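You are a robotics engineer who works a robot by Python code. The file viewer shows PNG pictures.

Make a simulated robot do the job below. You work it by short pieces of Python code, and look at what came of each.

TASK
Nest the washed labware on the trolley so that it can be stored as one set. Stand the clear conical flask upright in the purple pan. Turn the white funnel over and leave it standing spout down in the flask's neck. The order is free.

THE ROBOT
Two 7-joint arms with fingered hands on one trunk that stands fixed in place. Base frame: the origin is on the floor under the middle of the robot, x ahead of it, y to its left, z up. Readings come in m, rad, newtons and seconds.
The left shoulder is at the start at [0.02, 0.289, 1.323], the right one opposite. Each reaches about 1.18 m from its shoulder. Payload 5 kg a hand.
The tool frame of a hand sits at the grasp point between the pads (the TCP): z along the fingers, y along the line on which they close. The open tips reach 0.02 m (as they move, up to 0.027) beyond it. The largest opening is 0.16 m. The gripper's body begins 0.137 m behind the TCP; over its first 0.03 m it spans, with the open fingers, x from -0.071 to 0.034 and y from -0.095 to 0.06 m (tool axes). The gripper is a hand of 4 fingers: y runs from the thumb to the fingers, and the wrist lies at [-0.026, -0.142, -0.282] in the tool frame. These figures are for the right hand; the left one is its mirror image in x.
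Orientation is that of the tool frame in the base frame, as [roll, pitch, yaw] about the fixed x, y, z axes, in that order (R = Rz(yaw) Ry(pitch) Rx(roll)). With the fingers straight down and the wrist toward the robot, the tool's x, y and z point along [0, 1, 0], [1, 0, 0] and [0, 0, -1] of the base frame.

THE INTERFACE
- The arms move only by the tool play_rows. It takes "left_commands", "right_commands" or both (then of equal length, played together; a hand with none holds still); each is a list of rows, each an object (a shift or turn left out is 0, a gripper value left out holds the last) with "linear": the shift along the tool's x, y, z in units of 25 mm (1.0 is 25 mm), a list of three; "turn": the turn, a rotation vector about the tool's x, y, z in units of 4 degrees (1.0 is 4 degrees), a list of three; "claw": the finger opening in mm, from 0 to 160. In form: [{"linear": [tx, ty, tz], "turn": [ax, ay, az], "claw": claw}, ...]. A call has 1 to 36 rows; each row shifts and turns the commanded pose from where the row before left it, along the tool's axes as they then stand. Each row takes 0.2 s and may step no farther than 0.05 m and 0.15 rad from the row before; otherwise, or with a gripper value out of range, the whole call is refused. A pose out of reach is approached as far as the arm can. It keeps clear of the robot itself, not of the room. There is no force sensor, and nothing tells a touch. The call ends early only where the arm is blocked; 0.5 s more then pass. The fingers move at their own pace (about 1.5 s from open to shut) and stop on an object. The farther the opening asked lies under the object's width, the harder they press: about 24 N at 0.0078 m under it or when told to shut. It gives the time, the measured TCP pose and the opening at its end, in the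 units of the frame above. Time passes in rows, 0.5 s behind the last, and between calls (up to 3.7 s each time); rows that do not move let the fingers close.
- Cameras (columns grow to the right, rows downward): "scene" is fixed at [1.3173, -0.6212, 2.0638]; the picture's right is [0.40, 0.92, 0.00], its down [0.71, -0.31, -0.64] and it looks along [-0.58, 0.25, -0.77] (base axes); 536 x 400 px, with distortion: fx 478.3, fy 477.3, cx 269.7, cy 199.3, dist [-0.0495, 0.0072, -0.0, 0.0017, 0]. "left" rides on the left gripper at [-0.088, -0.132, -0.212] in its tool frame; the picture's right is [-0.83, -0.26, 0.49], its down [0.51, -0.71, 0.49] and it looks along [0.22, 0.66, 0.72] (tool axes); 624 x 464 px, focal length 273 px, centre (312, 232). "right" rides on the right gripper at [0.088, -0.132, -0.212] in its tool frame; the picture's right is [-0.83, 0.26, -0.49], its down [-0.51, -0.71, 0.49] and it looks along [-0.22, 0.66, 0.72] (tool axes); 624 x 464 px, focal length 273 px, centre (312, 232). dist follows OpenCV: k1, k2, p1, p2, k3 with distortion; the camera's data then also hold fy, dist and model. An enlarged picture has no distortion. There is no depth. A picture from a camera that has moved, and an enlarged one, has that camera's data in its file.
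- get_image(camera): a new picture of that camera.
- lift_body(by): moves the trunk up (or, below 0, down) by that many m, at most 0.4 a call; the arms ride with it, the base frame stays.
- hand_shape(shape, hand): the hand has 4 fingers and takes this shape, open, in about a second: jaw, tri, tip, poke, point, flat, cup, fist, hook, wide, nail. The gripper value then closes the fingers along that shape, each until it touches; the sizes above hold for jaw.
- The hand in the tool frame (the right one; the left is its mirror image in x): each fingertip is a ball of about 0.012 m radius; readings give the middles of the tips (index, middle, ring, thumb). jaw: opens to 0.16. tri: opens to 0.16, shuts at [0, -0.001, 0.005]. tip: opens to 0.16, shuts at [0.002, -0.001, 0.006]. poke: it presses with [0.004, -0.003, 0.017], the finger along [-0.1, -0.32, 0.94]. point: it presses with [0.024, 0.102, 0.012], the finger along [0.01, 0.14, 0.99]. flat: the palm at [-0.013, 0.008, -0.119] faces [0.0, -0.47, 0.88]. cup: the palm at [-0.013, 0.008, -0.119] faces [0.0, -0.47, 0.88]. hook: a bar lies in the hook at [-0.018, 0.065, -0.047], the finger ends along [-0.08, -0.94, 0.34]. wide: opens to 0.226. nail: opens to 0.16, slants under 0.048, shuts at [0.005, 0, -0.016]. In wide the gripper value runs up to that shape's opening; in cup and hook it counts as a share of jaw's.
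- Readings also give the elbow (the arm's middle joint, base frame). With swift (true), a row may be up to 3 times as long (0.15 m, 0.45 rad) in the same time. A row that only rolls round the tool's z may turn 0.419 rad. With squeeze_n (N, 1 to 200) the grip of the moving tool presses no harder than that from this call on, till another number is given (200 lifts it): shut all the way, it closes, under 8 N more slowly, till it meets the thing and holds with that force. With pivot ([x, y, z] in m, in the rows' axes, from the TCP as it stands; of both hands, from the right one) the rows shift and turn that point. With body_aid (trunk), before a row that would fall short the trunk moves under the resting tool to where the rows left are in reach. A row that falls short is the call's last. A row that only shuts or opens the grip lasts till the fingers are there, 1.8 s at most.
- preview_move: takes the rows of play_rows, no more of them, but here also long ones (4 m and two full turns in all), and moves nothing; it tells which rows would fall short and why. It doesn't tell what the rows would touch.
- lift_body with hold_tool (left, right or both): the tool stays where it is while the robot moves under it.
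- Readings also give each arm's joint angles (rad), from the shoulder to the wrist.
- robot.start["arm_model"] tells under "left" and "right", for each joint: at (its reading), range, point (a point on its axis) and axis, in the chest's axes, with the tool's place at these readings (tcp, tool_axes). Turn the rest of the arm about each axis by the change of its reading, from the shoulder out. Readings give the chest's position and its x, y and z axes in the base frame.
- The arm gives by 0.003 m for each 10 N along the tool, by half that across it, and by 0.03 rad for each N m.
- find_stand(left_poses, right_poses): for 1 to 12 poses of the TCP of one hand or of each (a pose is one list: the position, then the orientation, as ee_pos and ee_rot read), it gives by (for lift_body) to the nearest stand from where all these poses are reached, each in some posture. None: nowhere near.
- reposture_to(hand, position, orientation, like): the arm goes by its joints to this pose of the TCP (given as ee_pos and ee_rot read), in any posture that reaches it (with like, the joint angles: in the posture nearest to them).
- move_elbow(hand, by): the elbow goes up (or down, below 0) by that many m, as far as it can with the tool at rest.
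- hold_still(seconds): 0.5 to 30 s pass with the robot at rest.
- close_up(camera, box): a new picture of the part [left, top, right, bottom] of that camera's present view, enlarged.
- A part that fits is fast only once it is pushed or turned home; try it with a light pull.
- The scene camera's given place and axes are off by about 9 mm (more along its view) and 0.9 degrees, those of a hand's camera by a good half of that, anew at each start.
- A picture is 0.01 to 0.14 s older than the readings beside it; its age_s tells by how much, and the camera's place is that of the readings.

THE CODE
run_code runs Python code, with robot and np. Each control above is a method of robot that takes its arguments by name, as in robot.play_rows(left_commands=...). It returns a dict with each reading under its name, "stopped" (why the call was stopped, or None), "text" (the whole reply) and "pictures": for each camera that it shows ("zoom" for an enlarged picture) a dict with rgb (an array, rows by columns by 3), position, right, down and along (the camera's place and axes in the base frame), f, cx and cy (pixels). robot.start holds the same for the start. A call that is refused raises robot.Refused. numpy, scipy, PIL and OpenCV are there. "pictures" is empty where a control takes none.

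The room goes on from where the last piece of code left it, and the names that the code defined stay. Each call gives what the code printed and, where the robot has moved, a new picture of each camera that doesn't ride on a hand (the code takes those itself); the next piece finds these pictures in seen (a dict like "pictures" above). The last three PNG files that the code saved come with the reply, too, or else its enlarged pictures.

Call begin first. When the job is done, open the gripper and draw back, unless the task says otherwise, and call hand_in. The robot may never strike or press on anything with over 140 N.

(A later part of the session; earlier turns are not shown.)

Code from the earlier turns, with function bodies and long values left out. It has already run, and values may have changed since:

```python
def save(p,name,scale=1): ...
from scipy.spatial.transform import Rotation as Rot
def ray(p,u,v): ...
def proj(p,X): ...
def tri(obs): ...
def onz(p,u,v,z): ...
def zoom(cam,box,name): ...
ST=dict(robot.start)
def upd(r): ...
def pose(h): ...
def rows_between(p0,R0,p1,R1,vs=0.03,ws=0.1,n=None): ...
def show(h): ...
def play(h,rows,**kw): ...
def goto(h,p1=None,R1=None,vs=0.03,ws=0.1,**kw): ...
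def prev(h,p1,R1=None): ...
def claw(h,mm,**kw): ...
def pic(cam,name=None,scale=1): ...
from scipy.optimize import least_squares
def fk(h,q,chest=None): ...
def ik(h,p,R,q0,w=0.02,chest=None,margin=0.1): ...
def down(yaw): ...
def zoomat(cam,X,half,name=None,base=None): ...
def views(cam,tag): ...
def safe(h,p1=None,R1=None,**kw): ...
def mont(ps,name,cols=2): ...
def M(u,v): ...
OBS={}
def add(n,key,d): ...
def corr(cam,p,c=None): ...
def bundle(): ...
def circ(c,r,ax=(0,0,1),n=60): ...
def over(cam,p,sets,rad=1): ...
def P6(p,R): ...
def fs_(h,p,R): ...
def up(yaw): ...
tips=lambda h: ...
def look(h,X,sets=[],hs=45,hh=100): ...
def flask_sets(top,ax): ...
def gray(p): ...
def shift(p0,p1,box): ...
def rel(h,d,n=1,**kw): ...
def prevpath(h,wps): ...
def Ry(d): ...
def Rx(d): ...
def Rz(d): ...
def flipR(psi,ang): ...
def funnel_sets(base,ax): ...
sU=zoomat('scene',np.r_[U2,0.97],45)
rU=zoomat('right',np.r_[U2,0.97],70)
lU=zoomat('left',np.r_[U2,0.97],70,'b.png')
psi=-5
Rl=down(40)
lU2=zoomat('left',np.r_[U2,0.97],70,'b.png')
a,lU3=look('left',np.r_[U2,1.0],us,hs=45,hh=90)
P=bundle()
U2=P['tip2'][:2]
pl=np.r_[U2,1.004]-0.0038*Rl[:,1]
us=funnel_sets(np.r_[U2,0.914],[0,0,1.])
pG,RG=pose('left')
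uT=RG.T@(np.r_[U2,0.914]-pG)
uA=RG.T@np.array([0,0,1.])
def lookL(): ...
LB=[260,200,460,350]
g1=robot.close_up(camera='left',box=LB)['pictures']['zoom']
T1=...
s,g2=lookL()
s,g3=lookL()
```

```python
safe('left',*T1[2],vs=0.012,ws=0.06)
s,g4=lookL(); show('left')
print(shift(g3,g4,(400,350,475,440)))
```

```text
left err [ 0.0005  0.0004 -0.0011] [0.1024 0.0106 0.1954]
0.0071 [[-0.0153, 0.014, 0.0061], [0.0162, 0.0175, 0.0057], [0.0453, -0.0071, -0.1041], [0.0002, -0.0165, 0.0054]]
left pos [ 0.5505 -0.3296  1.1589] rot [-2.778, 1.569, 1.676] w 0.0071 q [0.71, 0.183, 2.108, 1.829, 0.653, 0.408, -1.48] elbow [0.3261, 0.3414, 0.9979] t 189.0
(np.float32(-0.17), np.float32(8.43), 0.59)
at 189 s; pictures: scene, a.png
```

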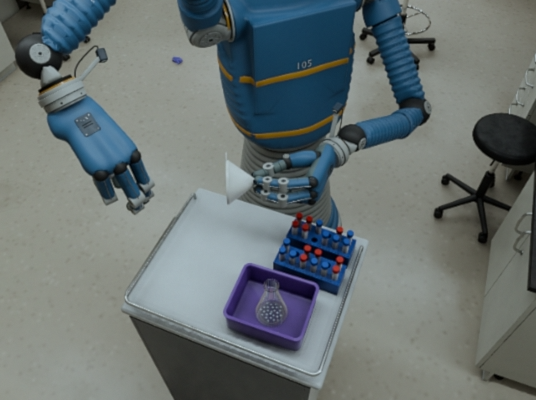

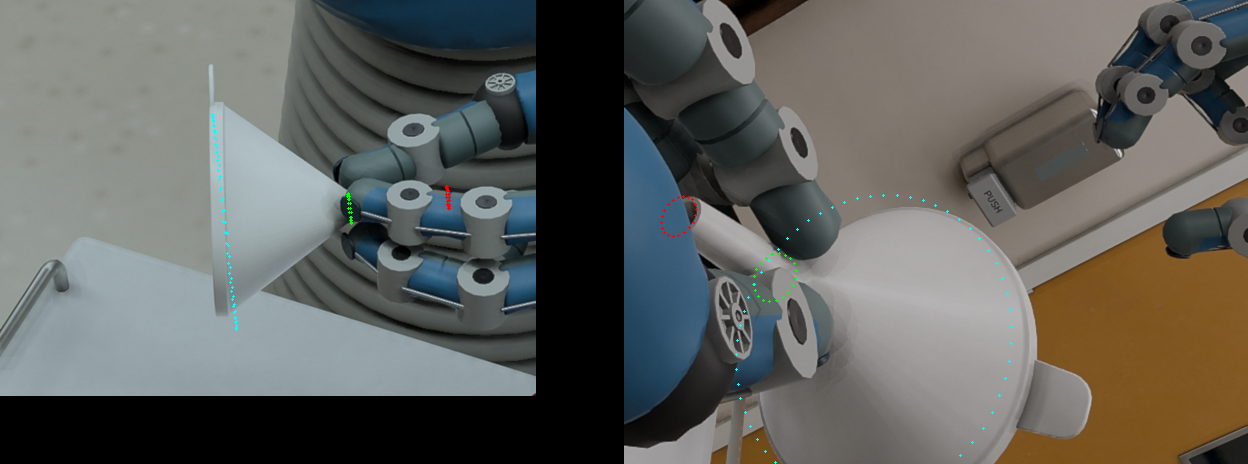

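```python
for k in(3,4,5):
    safe('left',*T1[k],vs=0.018,ws=0.07); print(ST['left_width'])
show('left')
s,g5=lookL()
```

```text
left err [0.0007 0.001  0.0018] [ 0.1695  0.2163 -0.3508]
0.0065
left err [-0.001  -0.0004 -0.0005] [-0.1038 -0.276   0.0067]
0.009
left err [ 0.0003  0.0004 -0.0001] [0.0245 0.2854 0.1755]
0.009
left pos [0.6403 0.0704 1.3499] rot [-0.005, 0.0, -1.655] w 0.009 q [0.506, 0.257, 2.278, 1.833, 1.237, -0.881, -1.241] elbow [0.2516, 0.374, 0.9499] t 198.6
0.009 [[-0.0153, 0.014, 0.0061], [0.0154, 0.0168, 0.0062], [0.0453, -0.0071, -0.1041], [-0.0014, -0.0159, 0.0042]]
at 199 s; pictures: scene, a.png
```

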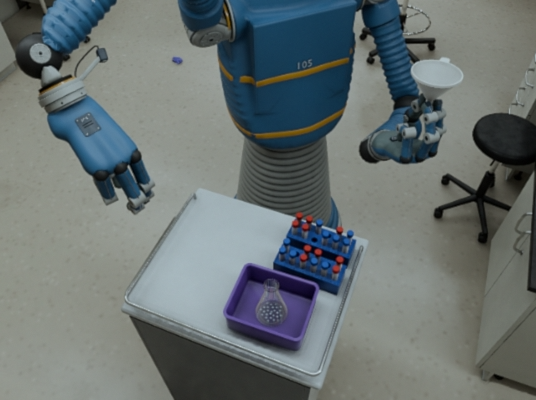

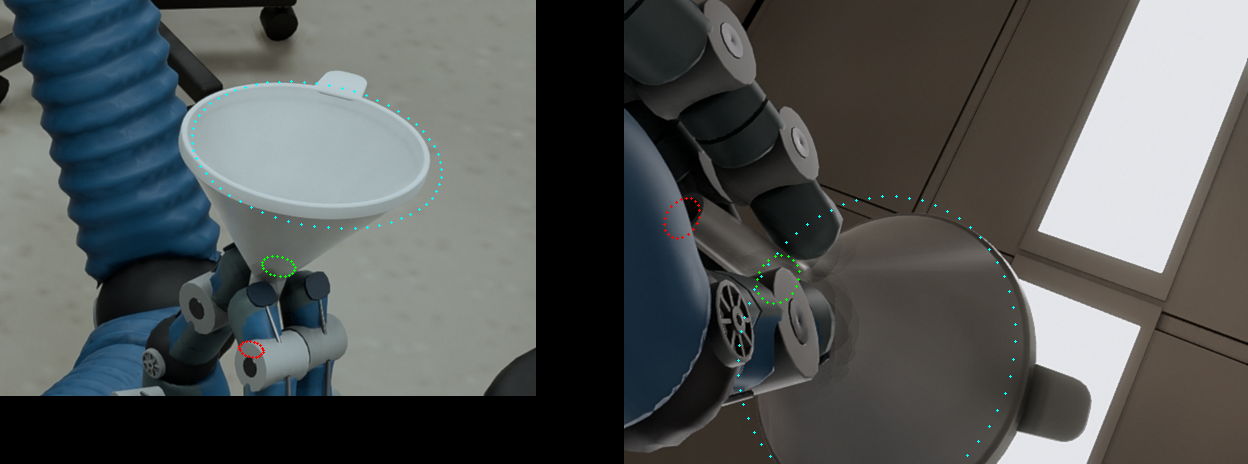

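```python
claw('right',150)
safe('right',[0.62,-0.40,1.55],down(125),vs=0.03)
safe('right',[0.64,-0.05,1.57],down(135),vs=0.025); show('right')
p,R=pose('left'); c0=p+R@uT; print(c0)
r1=zoomat('right',c0-[0,0,0.02],90); s1=zoomat('scene',c0-[0,0,0.02],45)
safe('right',[0.64,0.06,1.55],down(135),vs=0.02); show('right')
r2=zoomat('right',c0-[0,0,0.02],100)
l1=zoomat('left',c0-[0,0,0.04],100)
mont([r1,s1,r2,l1],'a.png')
```

```text
right w 0.1485 [[0.0146, 0.0869, 0.0063], [-0.0154, 0.0864, 0.0058], [-0.0444, -0.0108, -0.087], [-0.0003, -0.0889, 0.0036]]
right err [0.0009 0.0012 0.0018] [-0.3387  0.0839  0.0762]
right err [0.0011 0.0016 0.0005] [-0.105   0.024   0.0461]
right pos [ 0.6411 -0.0484  1.5705] rot [-3.14, 0.001, 2.357] w 0.1485 q [2.904, -0.316, -0.216, 1.141, -2.304, 1.361, 2.304] elbow [0.154, -0.1594, 1.7306] t 206.9
[0.6436 0.0712 1.4377]
right err [ 0.0011 -0.0014 -0.0019] [ 0.0975  0.1455 -0.0111]
right pos [0.6411 0.0586 1.5481] rot [-3.141, -0.003, 2.356] w 0.1485 q [2.896, -0.37, -0.037, 1.103, -2.372, 1.255, 2.468] elbow [0.1544, -0.1299, 1.7208] t 209.5
at 210 s; pictures: scene, a.png
```

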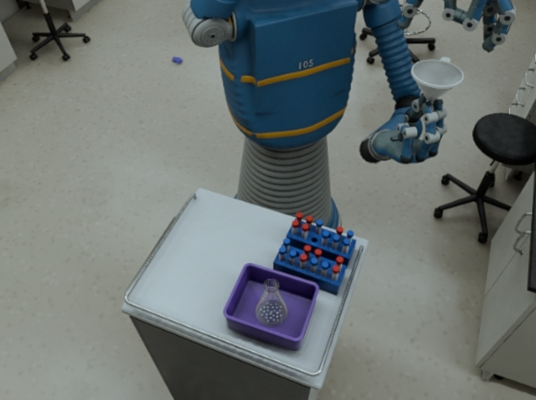

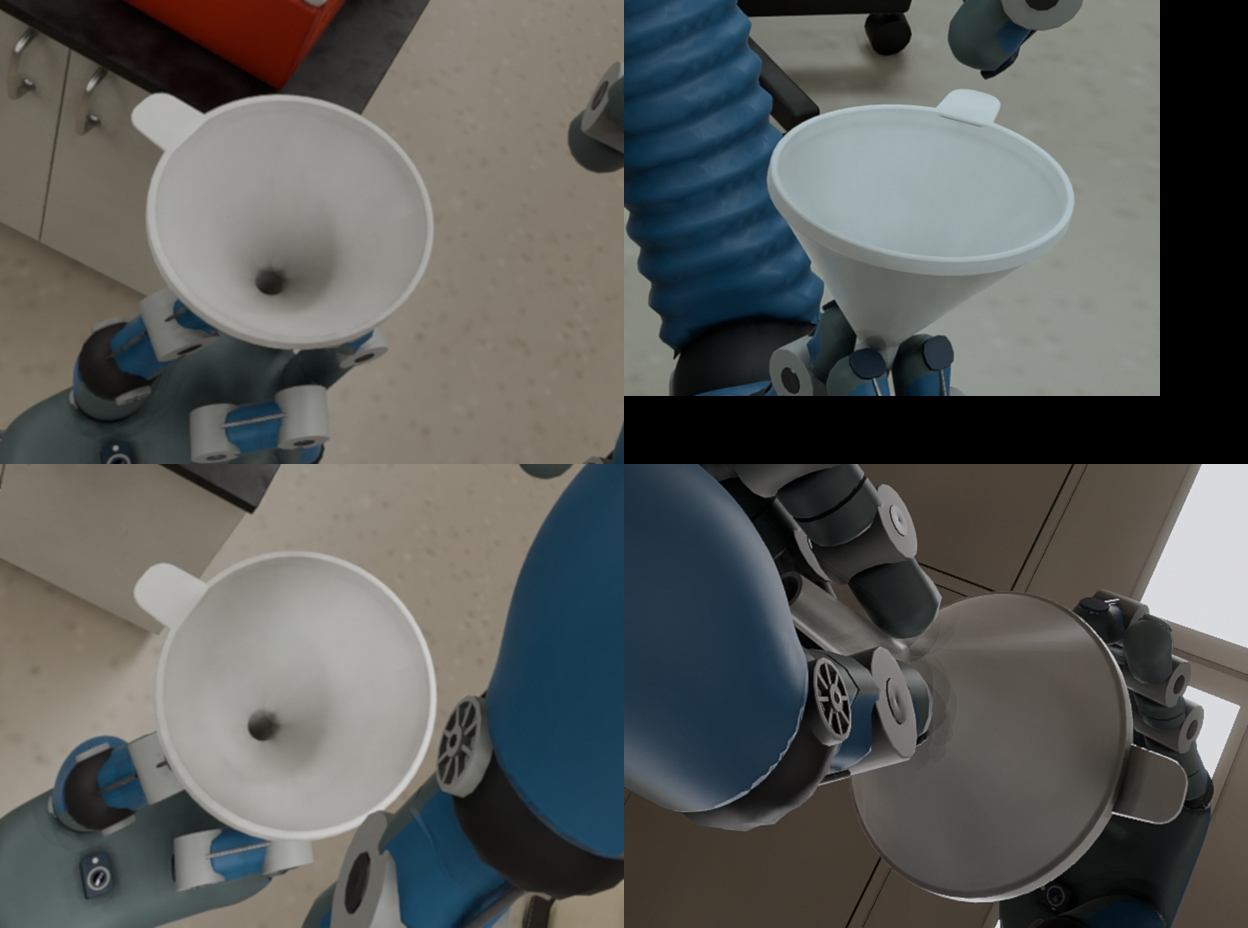

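```python
def fitrim(obs,pts,c0,r=0.0575,freer=False):
    # obs: [(cam,pic,[(u,v)...])], pts: [(cam,pic,u,v,depth below rim)]
    def unpack(x):
        n=np.array([x[3],x[4],1.]);return x[:3],n/np.linalg.norm(n),(x[5] if freer else r)
    def f(x):
        c,n,rr=unpack(x);res=[]
        for cam,p,uv in obs:
            q=corr(cam,p); S=proj(q,circ(c,rr,n,720)); sc=np.linalg.norm(c-q['position'])/q['f']
            for u in uv:
                d=np.linalg.norm(S-u,axis=1);k=d.argmin();t=S[(k+1)%720]-S[k-1];t/=np.linalg.norm(t)
                res.append(sc*(t[0]*(u[1]-S[k,1])-t[1]*(u[0]-S[k,0])))
        for cam,p,u,v,dd in pts:
            q=corr(cam,p); sc=np.linalg.norm(c-q['position'])/q['f']; res+=list(sc*(proj(q,c-dd*n)[0]-[u,v]))
        res.append((x[5]-r)*0.01)
        return np.array(res)*1000
    s=least_squares(f,np.r_[c0,0,0,r],x_scale=[.001,.001,.001,.02,.02,.001],diff_step=1e-5); print('rms',np.sqrt((s.fun**2).mean()),s.fun.round(1)); return unpack(s.x)
ob=[('right',r1,[(146,215),(285,95),(380,127),(434,218),(400,305),(300,349),(200,318)]),
    ('scene',s1,[(769-624,175),(800-624,124),(880-624,104),(1020-624,134),(1074-624,195),(940-624,262)]),
    ('right',r2,[(u,v-464) for u,v in[(156,690),(295,551),(390,589),(437,690),(410,780),(300,839),(200,797)]])]
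pt=[('right',r1,270,281,0.071),('right',r2,262,725-464,0.071)]
print(fitrim(ob,pt,c0,freer=True))
c,n,_=fitrim(ob,pt,c0); print(c,n)
S=funnel_sets(c,-n); S[2]=circ(c,0.0575,n)
mont([over('right',r1,S),over('scene',s1,S),over('right',r2,S),over('left',l1,S)],'a.png')
```

```text
rms 1.4143660843772812 [ 1.2  0.7  0.9  0.5 -1.1  1.2  2.4  2.   1.2  0.4 -1.5 -2.8  0.3 -0.9
  1.3  1.6  1.1 -0.8 -2.6 -2.9  0.7 -0.7 -0.2  0.5 -0. ]
(array([0.6364, 0.0714, 1.4327]), array([-0.0813,  0.0064,  0.9967]), np.float64(0.0574630390594173))
rms 1.4145798965521297 [ 1.2  0.7  0.9  0.4 -1.1  1.2  2.3  2.   1.2  0.4 -1.4 -2.9  0.2 -1.
  1.2  1.5  1.1 -0.8 -2.6 -2.9  0.7 -0.7 -0.3  0.5  0. ]
[0.6364 0.0714 1.4327] [-0.081   0.007   0.9967]
at 210 s; pictures: a.png
```

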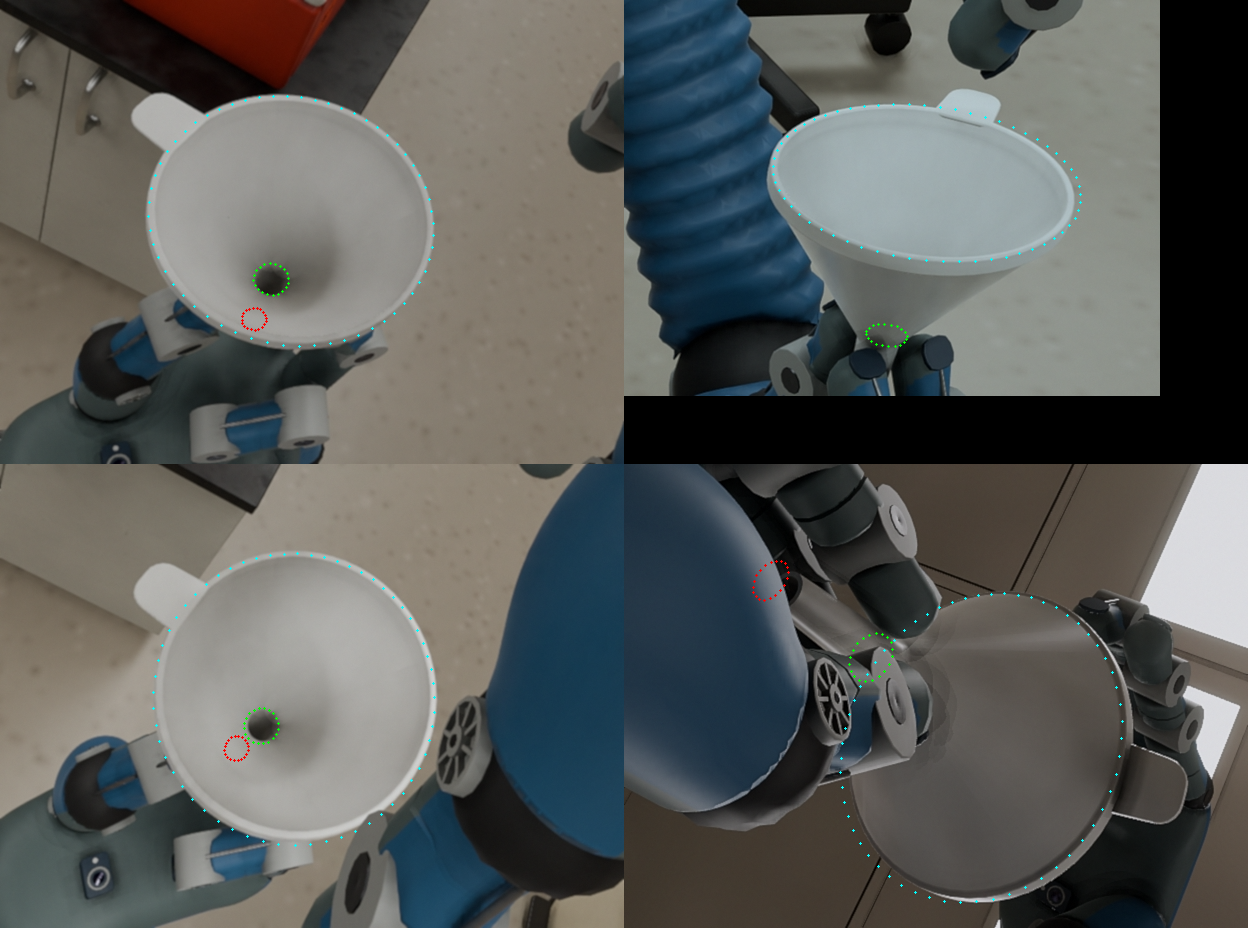

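```python
obL=('left',l1,[(u-624,v-464) for u,v in[(1133,720),(1100,838),(1050,882),(990,903)]])
ptL=('left',l1,793-624,586-464,0.124)
for fr in(True,False):
    c,n,rr=fitrim([ob[0],ob[2],obL],pt+[ptL],c0,freer=fr); print(c,n,rr)
c,n,rr=fitrim([ob[0],ob[2],obL],pt+[ptL],c0,freer=True)
S=funnel_sets(c,-n); S[2]=circ(c,rr,n)
mont([over('right',r1,S),over('scene',s1,S),over('right',r2,S),over('left',l1,S)],'a.png')
print(pose('left')[0],tips('left'))
```

```text
rms 1.5488887024609692 [ 0.7 -1.9 -0.7  0.4 -0.4  2.   3.  -1.2 -0.5  0.4  0.8 -0.7 -2.4 -2.7
 -2.3 -1.7 -0.1  0.8 -0.6 -3.2 -1.3 -1.5 -1.8  0.1 -0. ]
[0.6354 0.0716 1.436 ] [-0.0719 -0.0189  0.9972] 0.057478766464944896
rms 1.5489298466482884 [ 0.7 -1.9 -0.7  0.3 -0.4  2.   3.  -1.2 -0.5  0.4  0.8 -0.7 -2.4 -2.7
 -2.2 -1.7 -0.1  0.8 -0.6 -3.2 -1.3 -1.5 -1.8  0.1  0. ]
[0.6355 0.0716 1.4359] [-0.0715 -0.0189  0.9973] 0.0575
rms 1.5488887024609692 [ 0.7 -1.9 -0.7  0.4 -0.4  2.   3.  -1.2 -0.5  0.4  0.8 -0.7 -2.4 -2.7
 -2.3 -1.7 -0.1  0.8 -0.6 -3.2 -1.3 -1.5 -1.8  0.1 -0. ]
[0.6402 0.0723 1.3507] [[0.6555 0.0864 1.3567]
 [0.656  0.0553 1.3561]
 [0.6288 0.0278 1.2466]
 [0.6237 0.0735 1.3549]]
at 210 s; pictures: a.png
```

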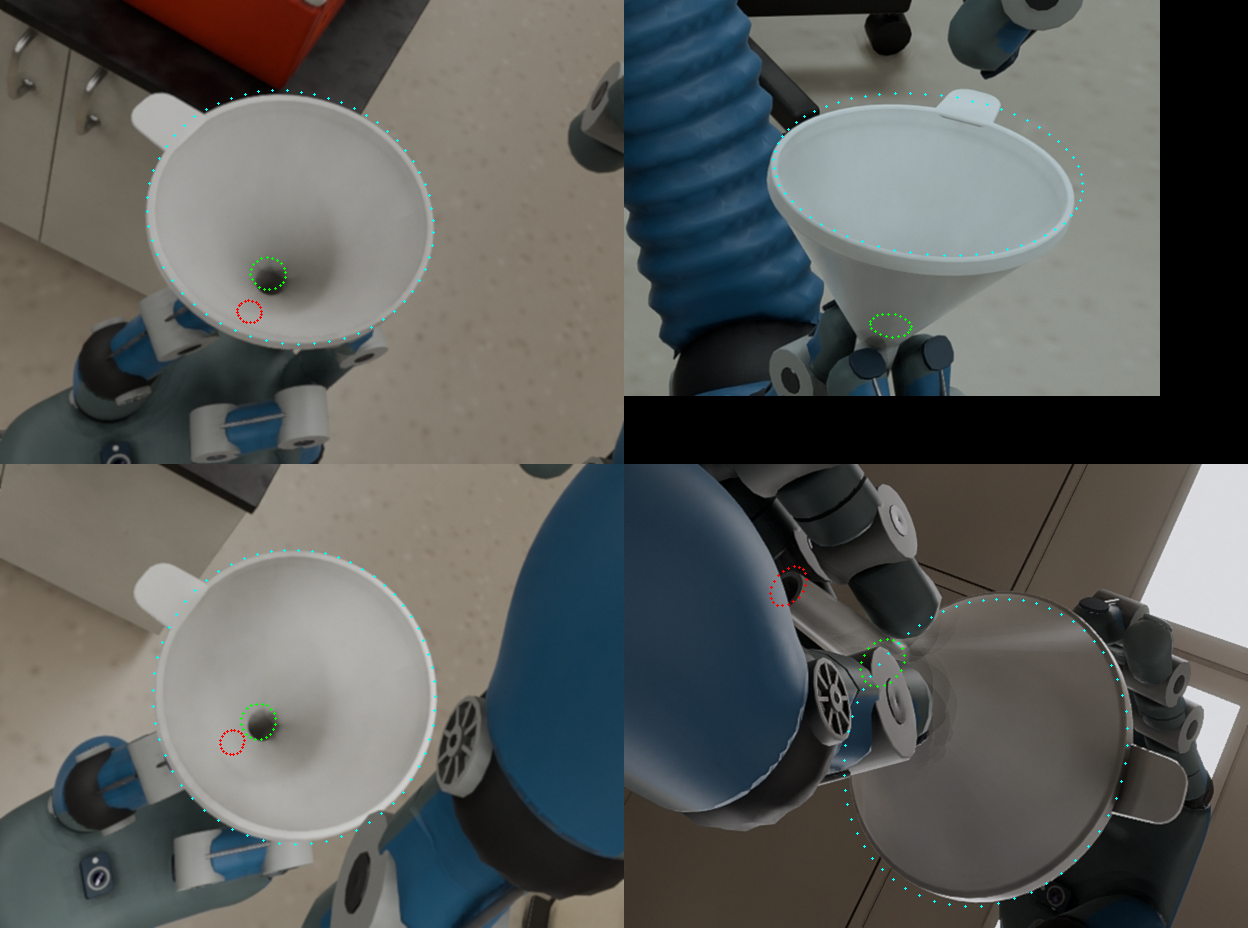

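```python
c=np.array([0.636,0.0715,1.436]); n=np.array([-0.077,-0.005,1]);n/=np.linalg.norm(n)
p,R=pose('left'); Q=Rot.align_vectors([[0,0,1]],[n])[0].as_matrix()
safe('left',c+Q@(p-c),Q@R,ws=0.02)
Rr=down(135)
safe('right',c+[0,0,0.04]-0.001*Rr[:,1],Rr,vs=0.012); show('right')
r3=zoomat('right',c-[0,0,0.01],120); s3=zoomat('scene',c-[0,0,0.0],55); l3=zoomat('left',c,110)
S=funnel_sets(c,[0,0,-1.]); S[2]=circ(c,0.0575); S.append(tips('right'))
mont([over('right',r3,S),over('scene',s3,S),over('left',l3,S)],'a.png')
```

```text
left err [-0.0008 -0.0012 -0.0007] [ 0.0469 -0.4156 -0.0205]
right err [-0.0009  0.0018  0.0007] [ 0.057   0.1861 -0.011 ]
right pos [0.6344 0.0726 1.4767] rot [-3.14, -0.003, 2.356] w 0.1485 q [2.937, -0.33, 0.124, 1.316, -2.45, 1.044, 2.443] elbow [0.1419, -0.1387, 1.7313] t 213.5
at 214 s; pictures: scene, a.png
```

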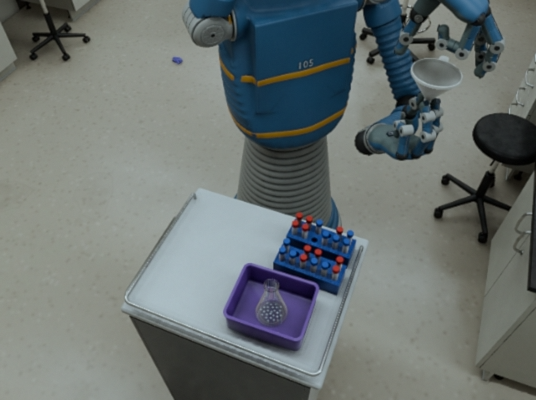

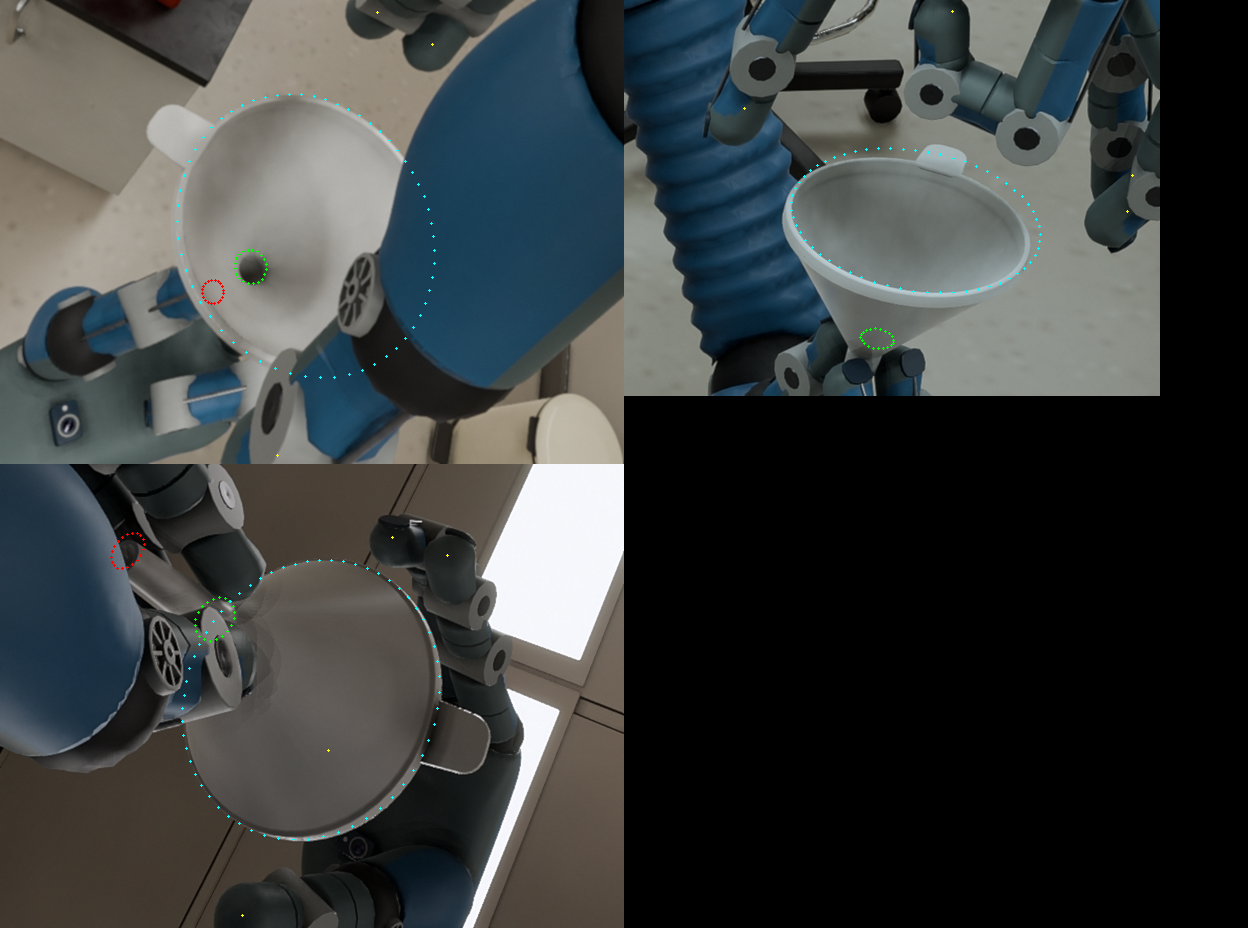

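```python
tg=c+[0,0,-0.0095]-0.0005*Rr[:,1]
safe('right',tg,Rr,vs=0.008)
if np.linalg.norm(pose('right')[0]-tg)>0.002: goto('right',tg,Rr)
play('right',[{'claw':x} for x in(144,138,132,126,122)]+[{}],squeeze_n=5); show('right')
def look3():
    r3=zoomat('right',c-[0,0,0.01],130); s3=zoomat('scene',c-[0,0,0.0],55); l3=zoomat('left',c,110)
    S=funnel_sets(c,[0,0,-1.]); S[2]=circ(c,0.0575); S.append(tips('right'))
    mont([over('right',r3,S),over('scene',s3,S),over('left',l3,S)],'a.png'); print(ST['right_width'],ST['right_fingertips'],ST['left_width']); return r3,s3,l3
o1=look3()
```

```text
right err [ 0.0012 -0.0025 -0.0005] [ 0.057   0.1861 -0.011 ]
right err [-0.     -0.0001  0.0003] [ 0.1863 -0.5101  0.0471]
right pos [0.6356 0.0709 1.4268] rot [3.135, 0.003, 2.355] w 0.1224 q [2.941, -0.312, 0.178, 1.44, -2.449, 0.913, 2.395] elbow [0.1373, -0.1453, 1.7307] t 222.6
0.1224 [[0.0145, 0.0729, 0.0066], [-0.0151, 0.0727, 0.0062], [-0.0444, -0.0108, -0.087], [-0.0006, -0.0737, 0.0048]] 0.0066
at 223 s; pictures: scene, a.png
```

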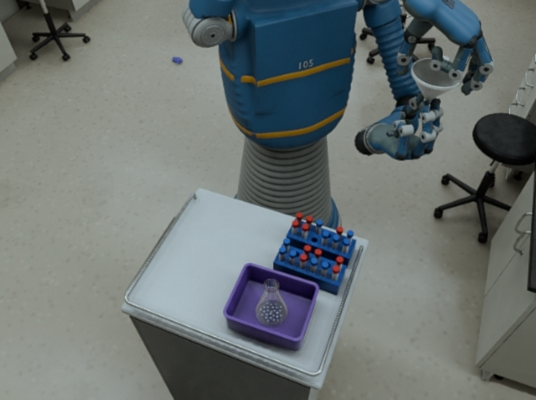

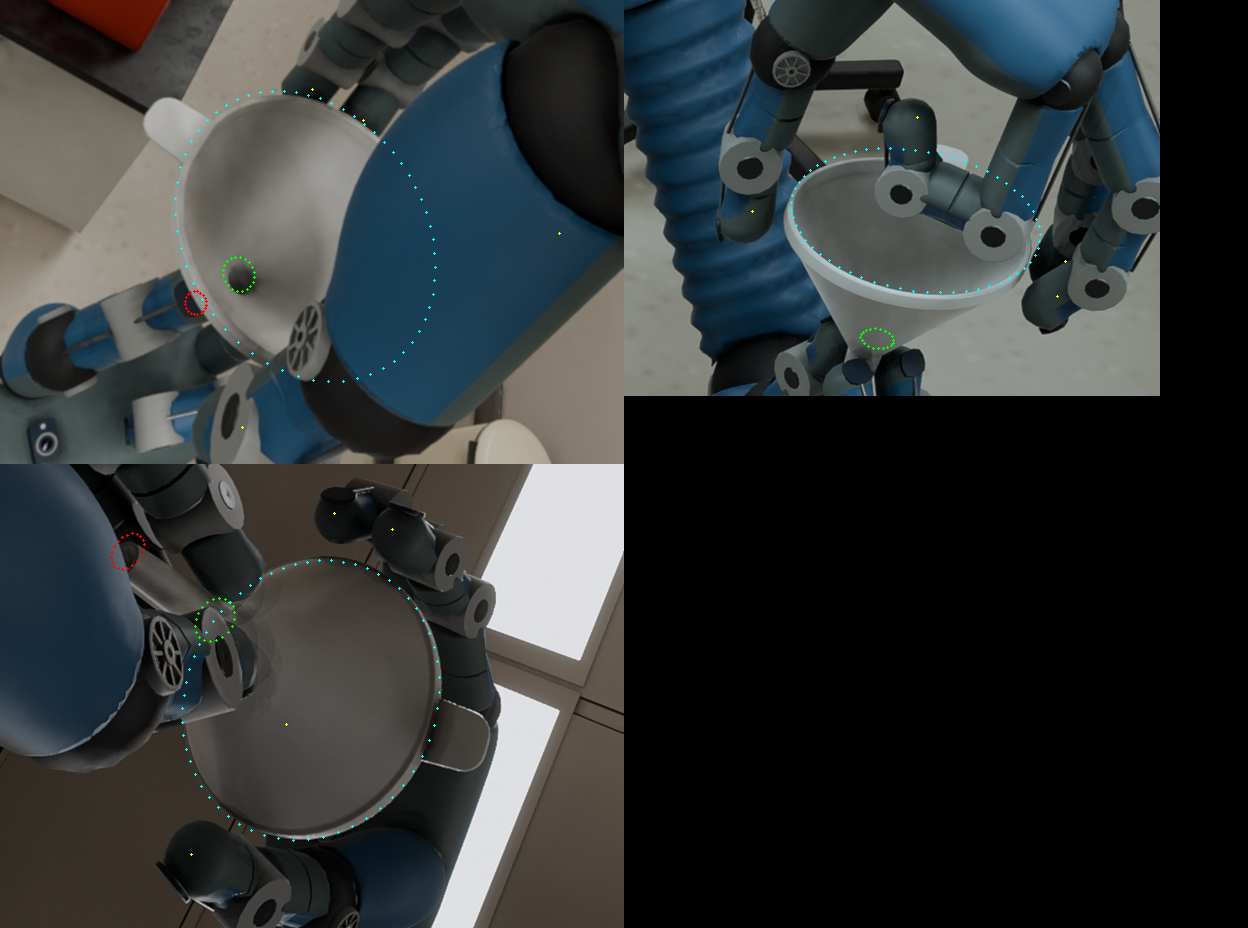

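```python
play('right',[{'claw':x} for x in(118,114,110,106,102,98)]+[{}]*3,squeeze_n=5); show('right')
o2=look3()
```

```text
right pos [0.6356 0.0708 1.4266] rot [3.137, 0.004, 2.355] w 0.1012 q [2.941, -0.312, 0.178, 1.44, -2.449, 0.913, 2.395] elbow [0.1378, -0.1433, 1.7282] t 225.1
0.1012 [[0.0146, 0.0652, 0.0061], [-0.0157, 0.0638, 0.0062], [-0.0443, -0.0078, -0.1008], [0.0006, -0.0632, 0.0053]] 0.0066
at 225 s; pictures: scene, a.png
```

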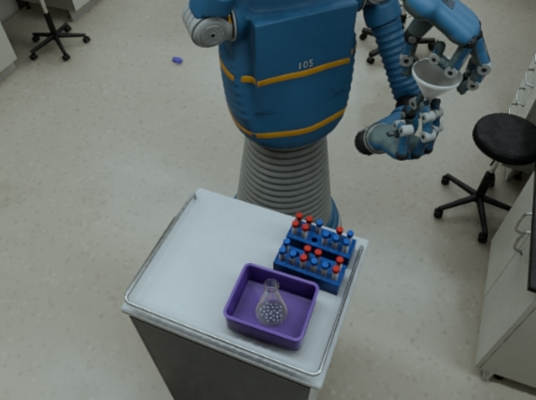

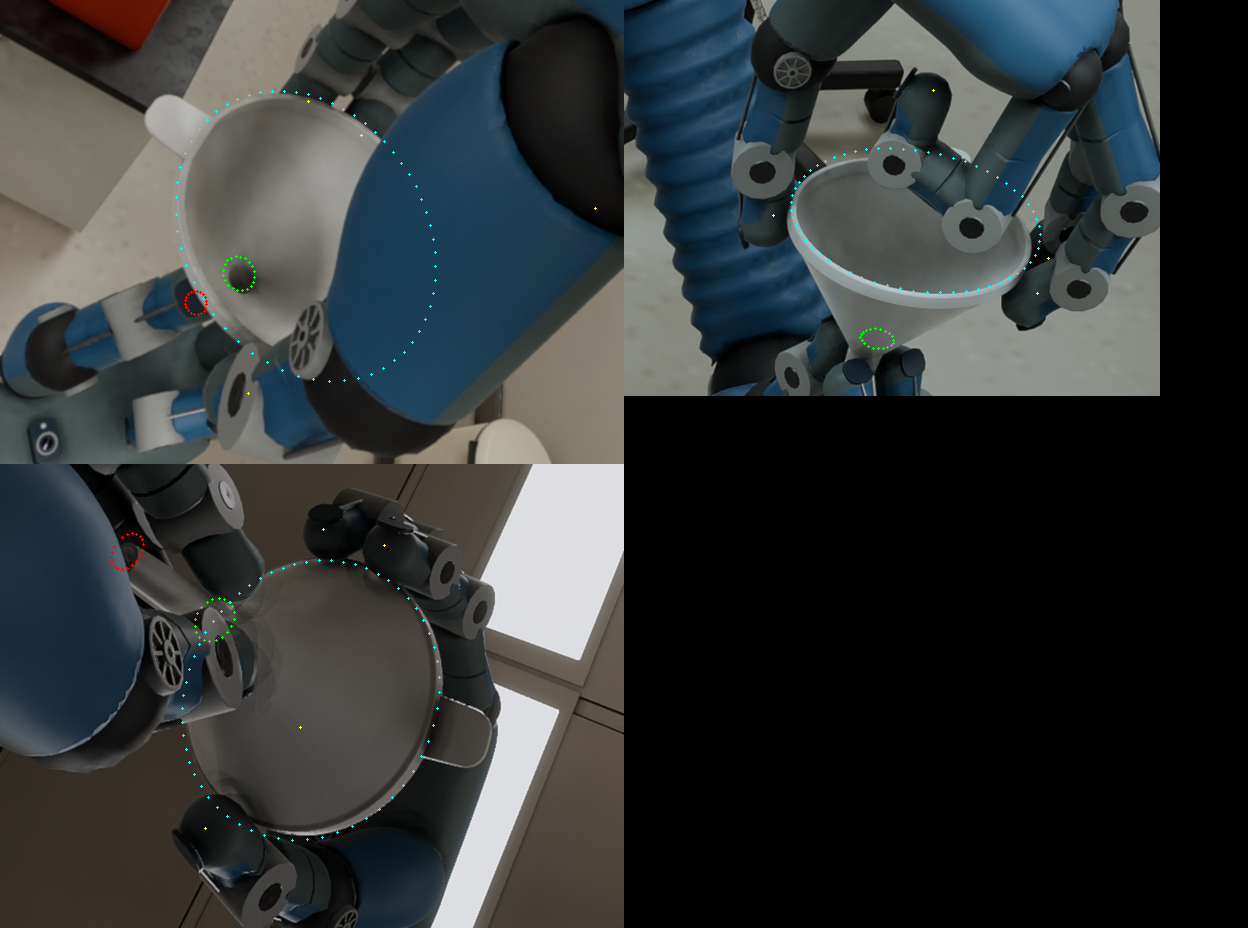

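```python
play('right',[{'claw':94}]+[{}]*5,squeeze_n=5); show('right')
o3=look3()
```

```text
right pos [0.6355 0.0708 1.4266] rot [3.137, 0.004, 2.355] w 0.1011 q [2.941, -0.312, 0.178, 1.44, -2.449, 0.913, 2.395] elbow [0.1378, -0.1433, 1.7282] t 226.5
0.1011 [[0.0146, 0.0652, 0.0061], [-0.0157, 0.0638, 0.0062], [-0.0443, -0.0078, -0.1008], [0.0006, -0.0632, 0.0053]] 0.0066
at 227 s; pictures: scene, a.png
```

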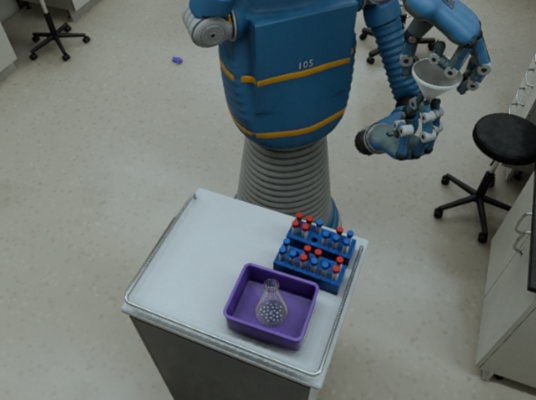

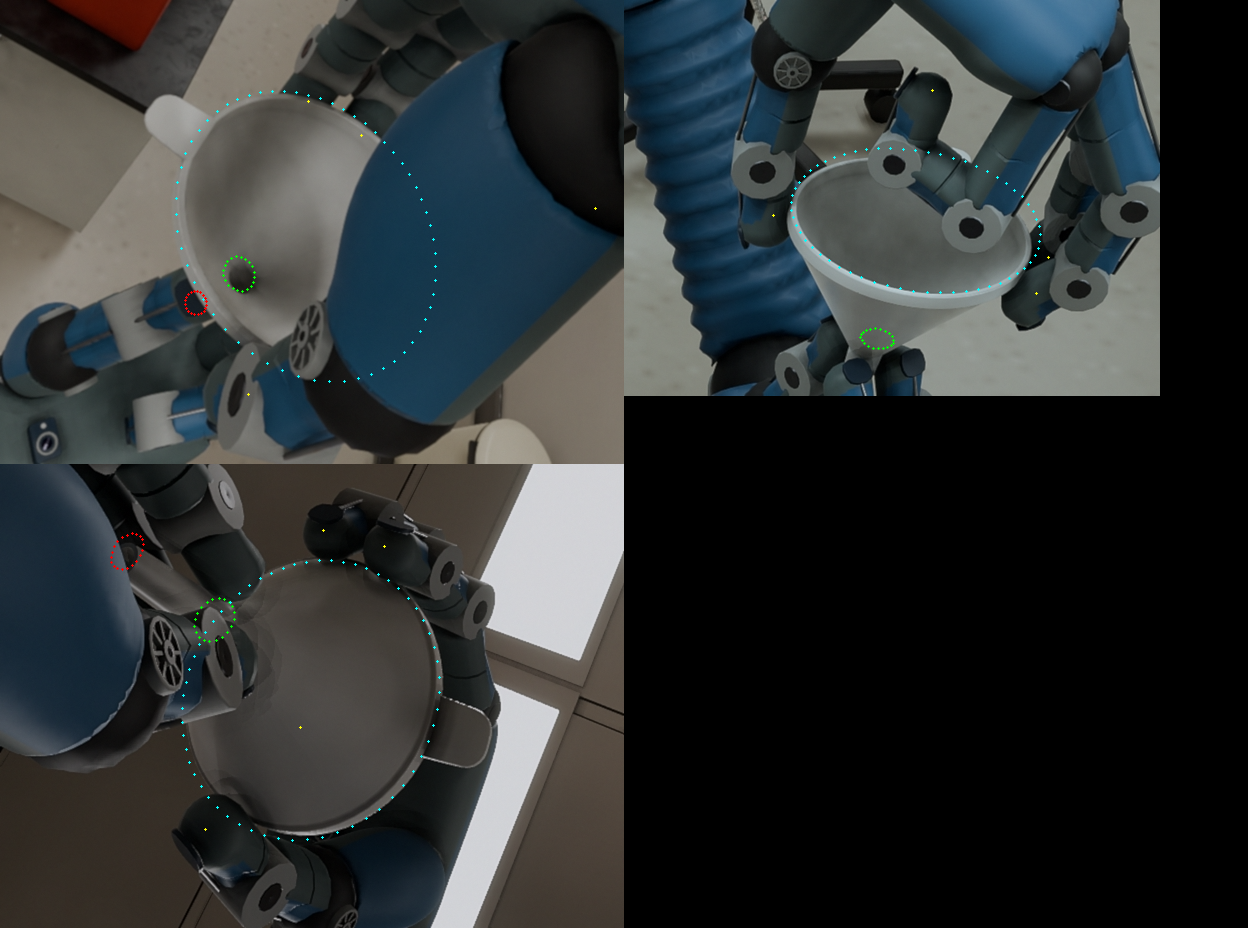

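```python
play('left',[{'claw':x} for x in(10,14,18,22)]+[{}]*4)
o4=look3()
```

```text
0.1008 [[0.0146, 0.0652, 0.0061], [-0.0157, 0.0638, 0.0062], [-0.0443, -0.0078, -0.1008], [0.0, -0.0632, 0.0046]] 0.0233
at 229 s; pictures: scene, a.png
```

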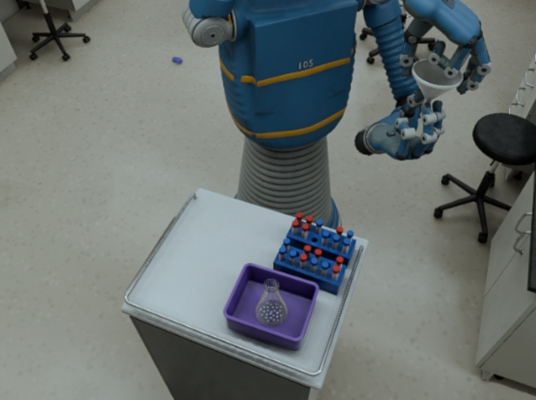

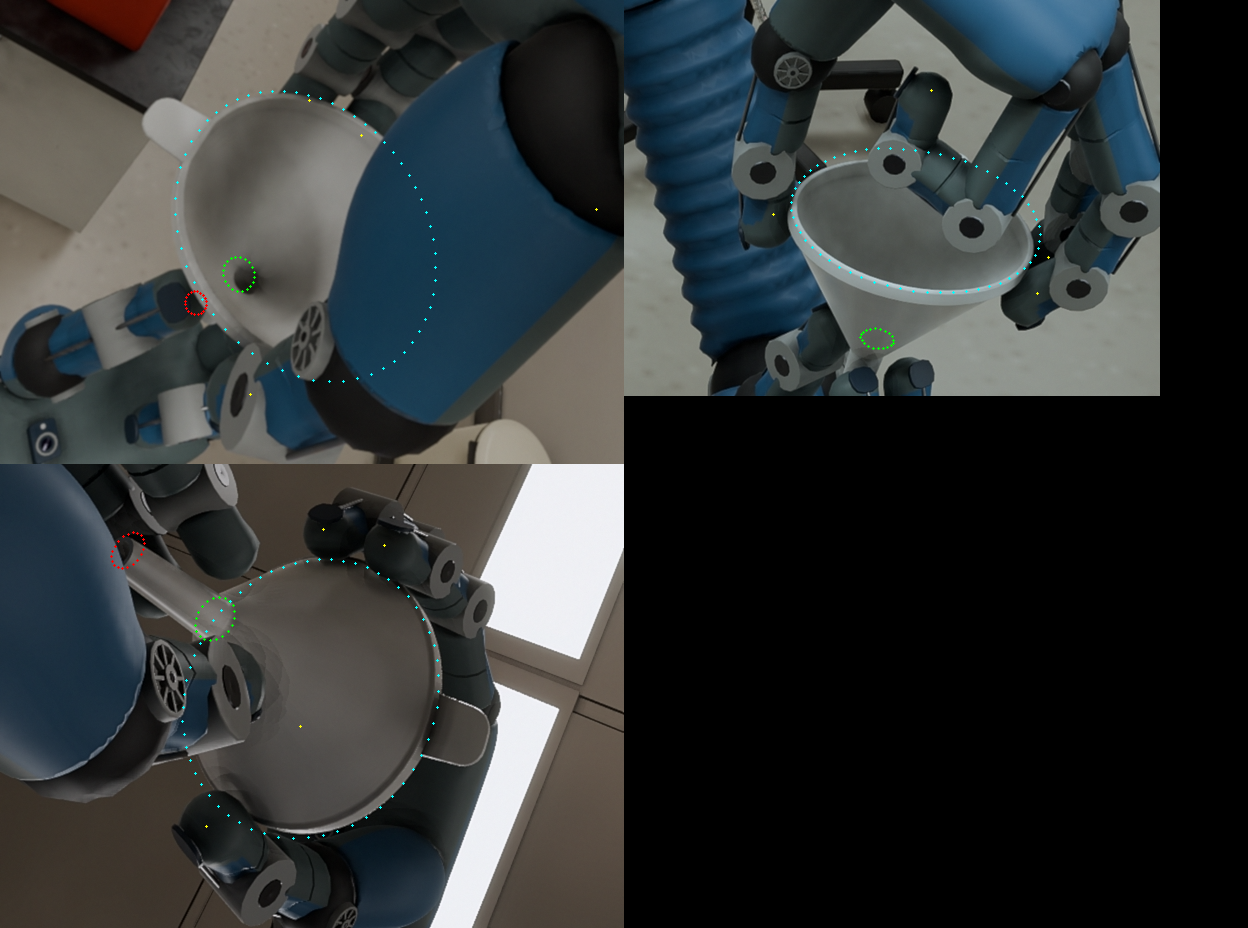

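```python
play('left',[{'claw':x} for x in(28,36,44)]+[{}]*2)
RB=[150,150,410,345]
h0=robot.close_up(camera='right',box=RB)['pictures']['zoom']
rel('right',[0,0,0.085],10)
upd(robot.hold_still(seconds=2))
h1=robot.close_up(camera='right',box=RB)['pictures']['zoom']
c=c+[0,0,0.085]
s5=zoomat('scene',c-[0,0,0.05],55); l5=zoomat('left',c-[0,0,0.06],100)
mont([h0,h1,s5,l5],'a.png'); show('right'); print(ST['right_fingertips'])
```

```text
right pos [0.6349 0.0727 1.5127] rot [3.135, 0.004, 2.354] w 0.1002 q [2.93, -0.316, 0.12, 1.229, -2.487, 1.103, 2.494] elbow [0.1432, -0.1467, 1.7312] t 235.2
[[0.0146, 0.0652, 0.0061], [-0.0157, 0.0638, 0.0062], [-0.0443, -0.0078, -0.1008], [0.0, -0.0632, 0.0046]]
at 235 s; pictures: scene, a.png
```

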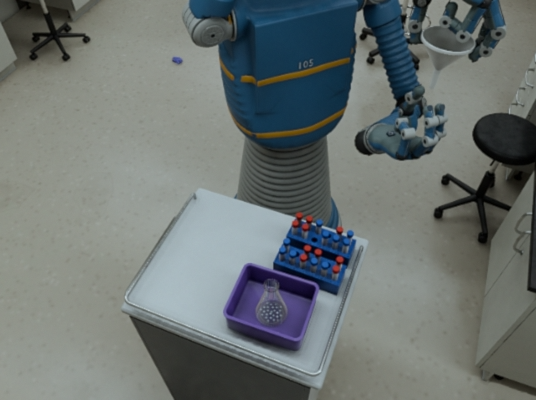

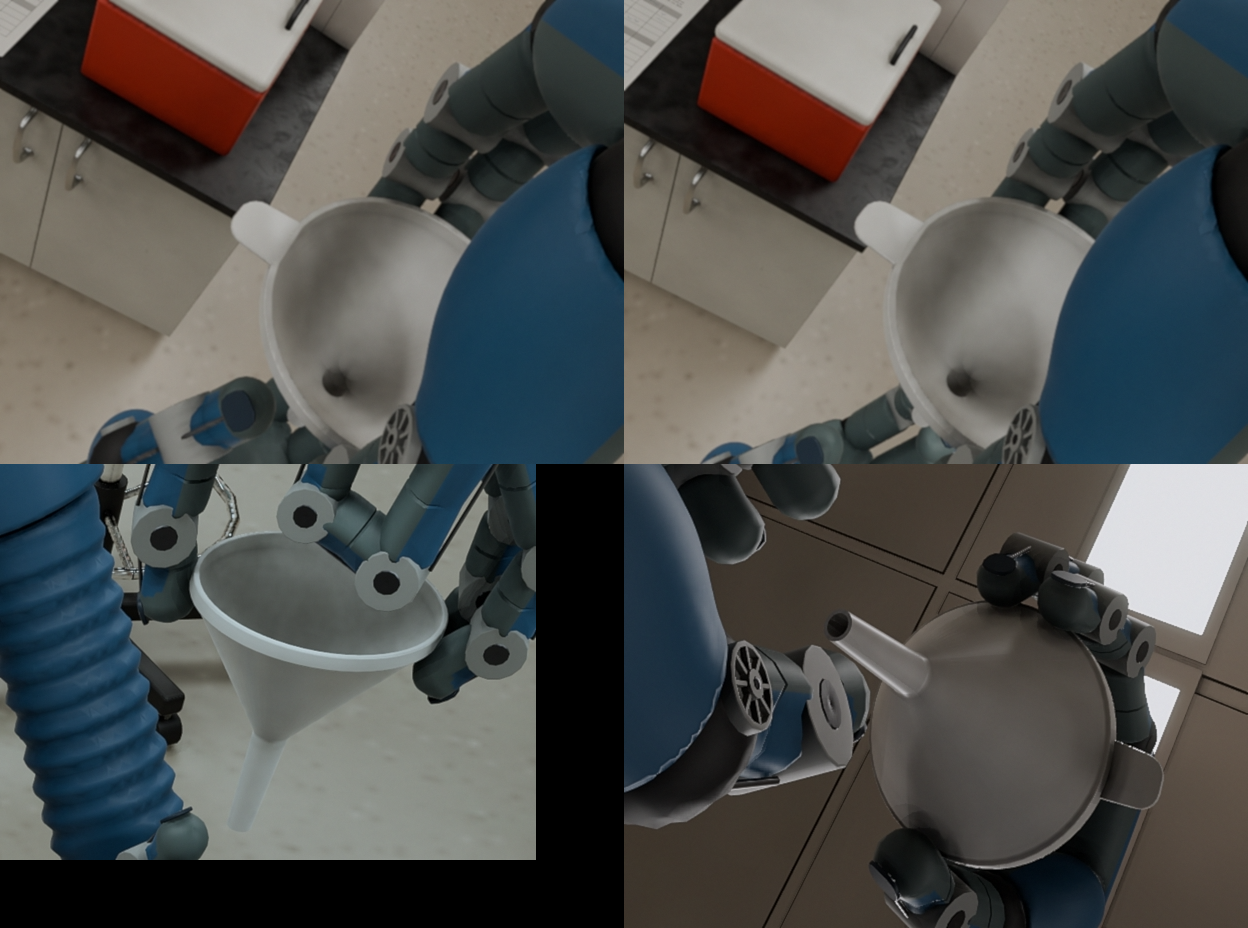

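```python
p,R=pose('right')
Sl=corr('left',l5)
print('tip by left cam on z', onz(Sl,839-624,626-464,c[2]-0.124), 'expected',c[:2])
safe('right',[0.66,-0.15,1.50],down(130),vs=0.018,ws=0.05)
FT=np.array([0.7925,-0.405,1.061])
safe('right',[0.77,-0.38,1.30],down(120),vs=0.018,ws=0.05); show('right')
h2=robot.close_up(camera='right',box=RB)['pictures']['zoom']; print(shift(h1,h2,(300,350,370,420)))
W=[([0.63,0.08,1.35],flipR(psi,135)),([0.6,0.0,1.26],flipR(psi,90)),([0.6,-0.02,1.22],flipR(psi,45)),([0.62,-0.05,1.17],flipR(psi,20))]
print(prevpath('left',W)['text'])
camL=np.array([-0.088,-0.132,-0.212]); alL=np.array([0.22,0.66,0.72]); rtL=np.array([-0.83,-0.26,0.49]); dnL=np.array([0.51,-0.71,0.49])
for p,R in W+[([0.62,-0.05,1.12],flipR(psi,0)),([0.66,-0.08,1.15],flipR(-20,0)@Rx(25))]:
    cp=np.array(p)+R@camL; d=R.T@(FT-cp); print(cp,(312+273*d@rtL/(d@alL)).round(),(232+273*d@dnL/(d@alL)).round(),np.degrees(np.arcsin((cp-FT)[2]/np.linalg.norm(d))).round(),np.linalg.norm(d).round(2))
```

```text
tip by left cam on z [0.6375 0.0684 1.397 ] expected [0.636  0.0715]
right err [ 0.0022 -0.0009 -0.0001] [-0.317   0.3767  0.176 ]
right err [-0.0019  0.0003 -0.0004] [ 0.1386 -0.356  -0.1943]
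right pos [ 0.7681 -0.3797  1.2996] rot [3.135, 0.001, 2.091] w 0.1 q [2.628, 0.087, -0.314, 1.405, -2.403, 0.867, 1.932] elbow [0.2671, -0.3421, 1.6974] t 244.2
(np.float32(-0.78), np.float32(-1.29), 0.8)
every row is in reach
left fingertips at the last pose, as now bent (base frame): [[0.652, -0.067, 1.17], [0.654, -0.038, 1.159], [0.615, 0.025, 1.236], [0.583, -0.046, 1.167]]
[0.517  0.3028 1.2623] 113.0 343.0 15.0 0.79
[0.487  0.2227 1.348 ] 298.0 301.0 22.0 0.75
[0.4761 0.0789 1.4321] 415.0 233.0 33.0 0.69
[ 0.4876 -0.0486  1.3993] 471.0 162.0 36.0 0.58
[ 0.4808 -0.1262  1.332 ] 504.0 56.0 33.0 0.5
[ 0.6017 -0.1524  1.3979] 418.0 27.0 47.0 0.46
at 244 s; pictures: scene, 423_zoom.png
```

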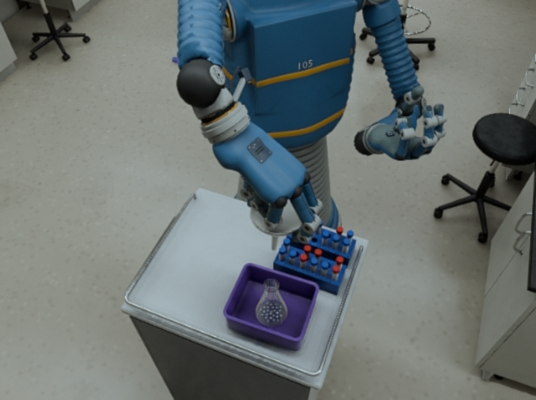

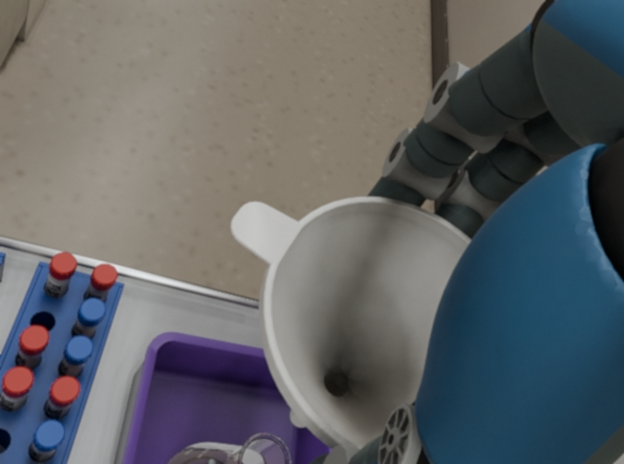

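```python
for p,R in [([0.66,0.08,1.35],flipR(psi,135)),([0.72,0.03,1.26],flipR(psi,90)),([0.78,-0.02,1.21],flipR(-5,70))]:
    safe('left',p,R,vs=0.025,ws=0.1)
show('left')
Rf=down(120)
safe('right',[0.7925,-0.405,1.215],Rf,vs=0.012); show('right')
p,R=pose('right'); cr=p+[0,0,0.0095]
sF=zoomat('scene',FT+[0,0,0.03],45); lF=zoomat('left',FT+[0,0,0.05],70)
S=funnel_sets(cr,[0,0,-1.]); S[2]=circ(cr,0.0575); S.append(circ(FT,0.0195))
mont([sF,lF,over('scene',sF,S),over('left',lF,S)],'a.png')
```

```text
left err [ 0.0011  0.002  -0.0009] [-0.251   0.0222 -0.111 ]
left err [-0.0002  0.001   0.    ] [-0.1566  0.1509 -0.0537]
left err [-0.0004 -0.0002 -0.0006] [ 0.3136 -0.1787  0.1488]
left pos [ 0.7796 -0.0202  1.2094] rot [3.134, 1.216, 1.479] w 0.0439 q [1.859, 0.688, 1.079, 1.662, 0.654, -0.098, -0.705] elbow [0.3768, 0.5485, 1.4116] t 250.7
right err [ 0.001  -0.0013 -0.0006] [ 0.2441  0.0354 -0.0801]
right pos [ 0.7935 -0.4063  1.2144] rot [3.14, -0.004, 2.093] w 0.1 q [2.508, 0.169, -0.278, 1.382, -2.391, 0.778, 1.843] elbow [0.3085, -0.3726, 1.6568] t 252.7
at 253 s; pictures: scene, a.png
```

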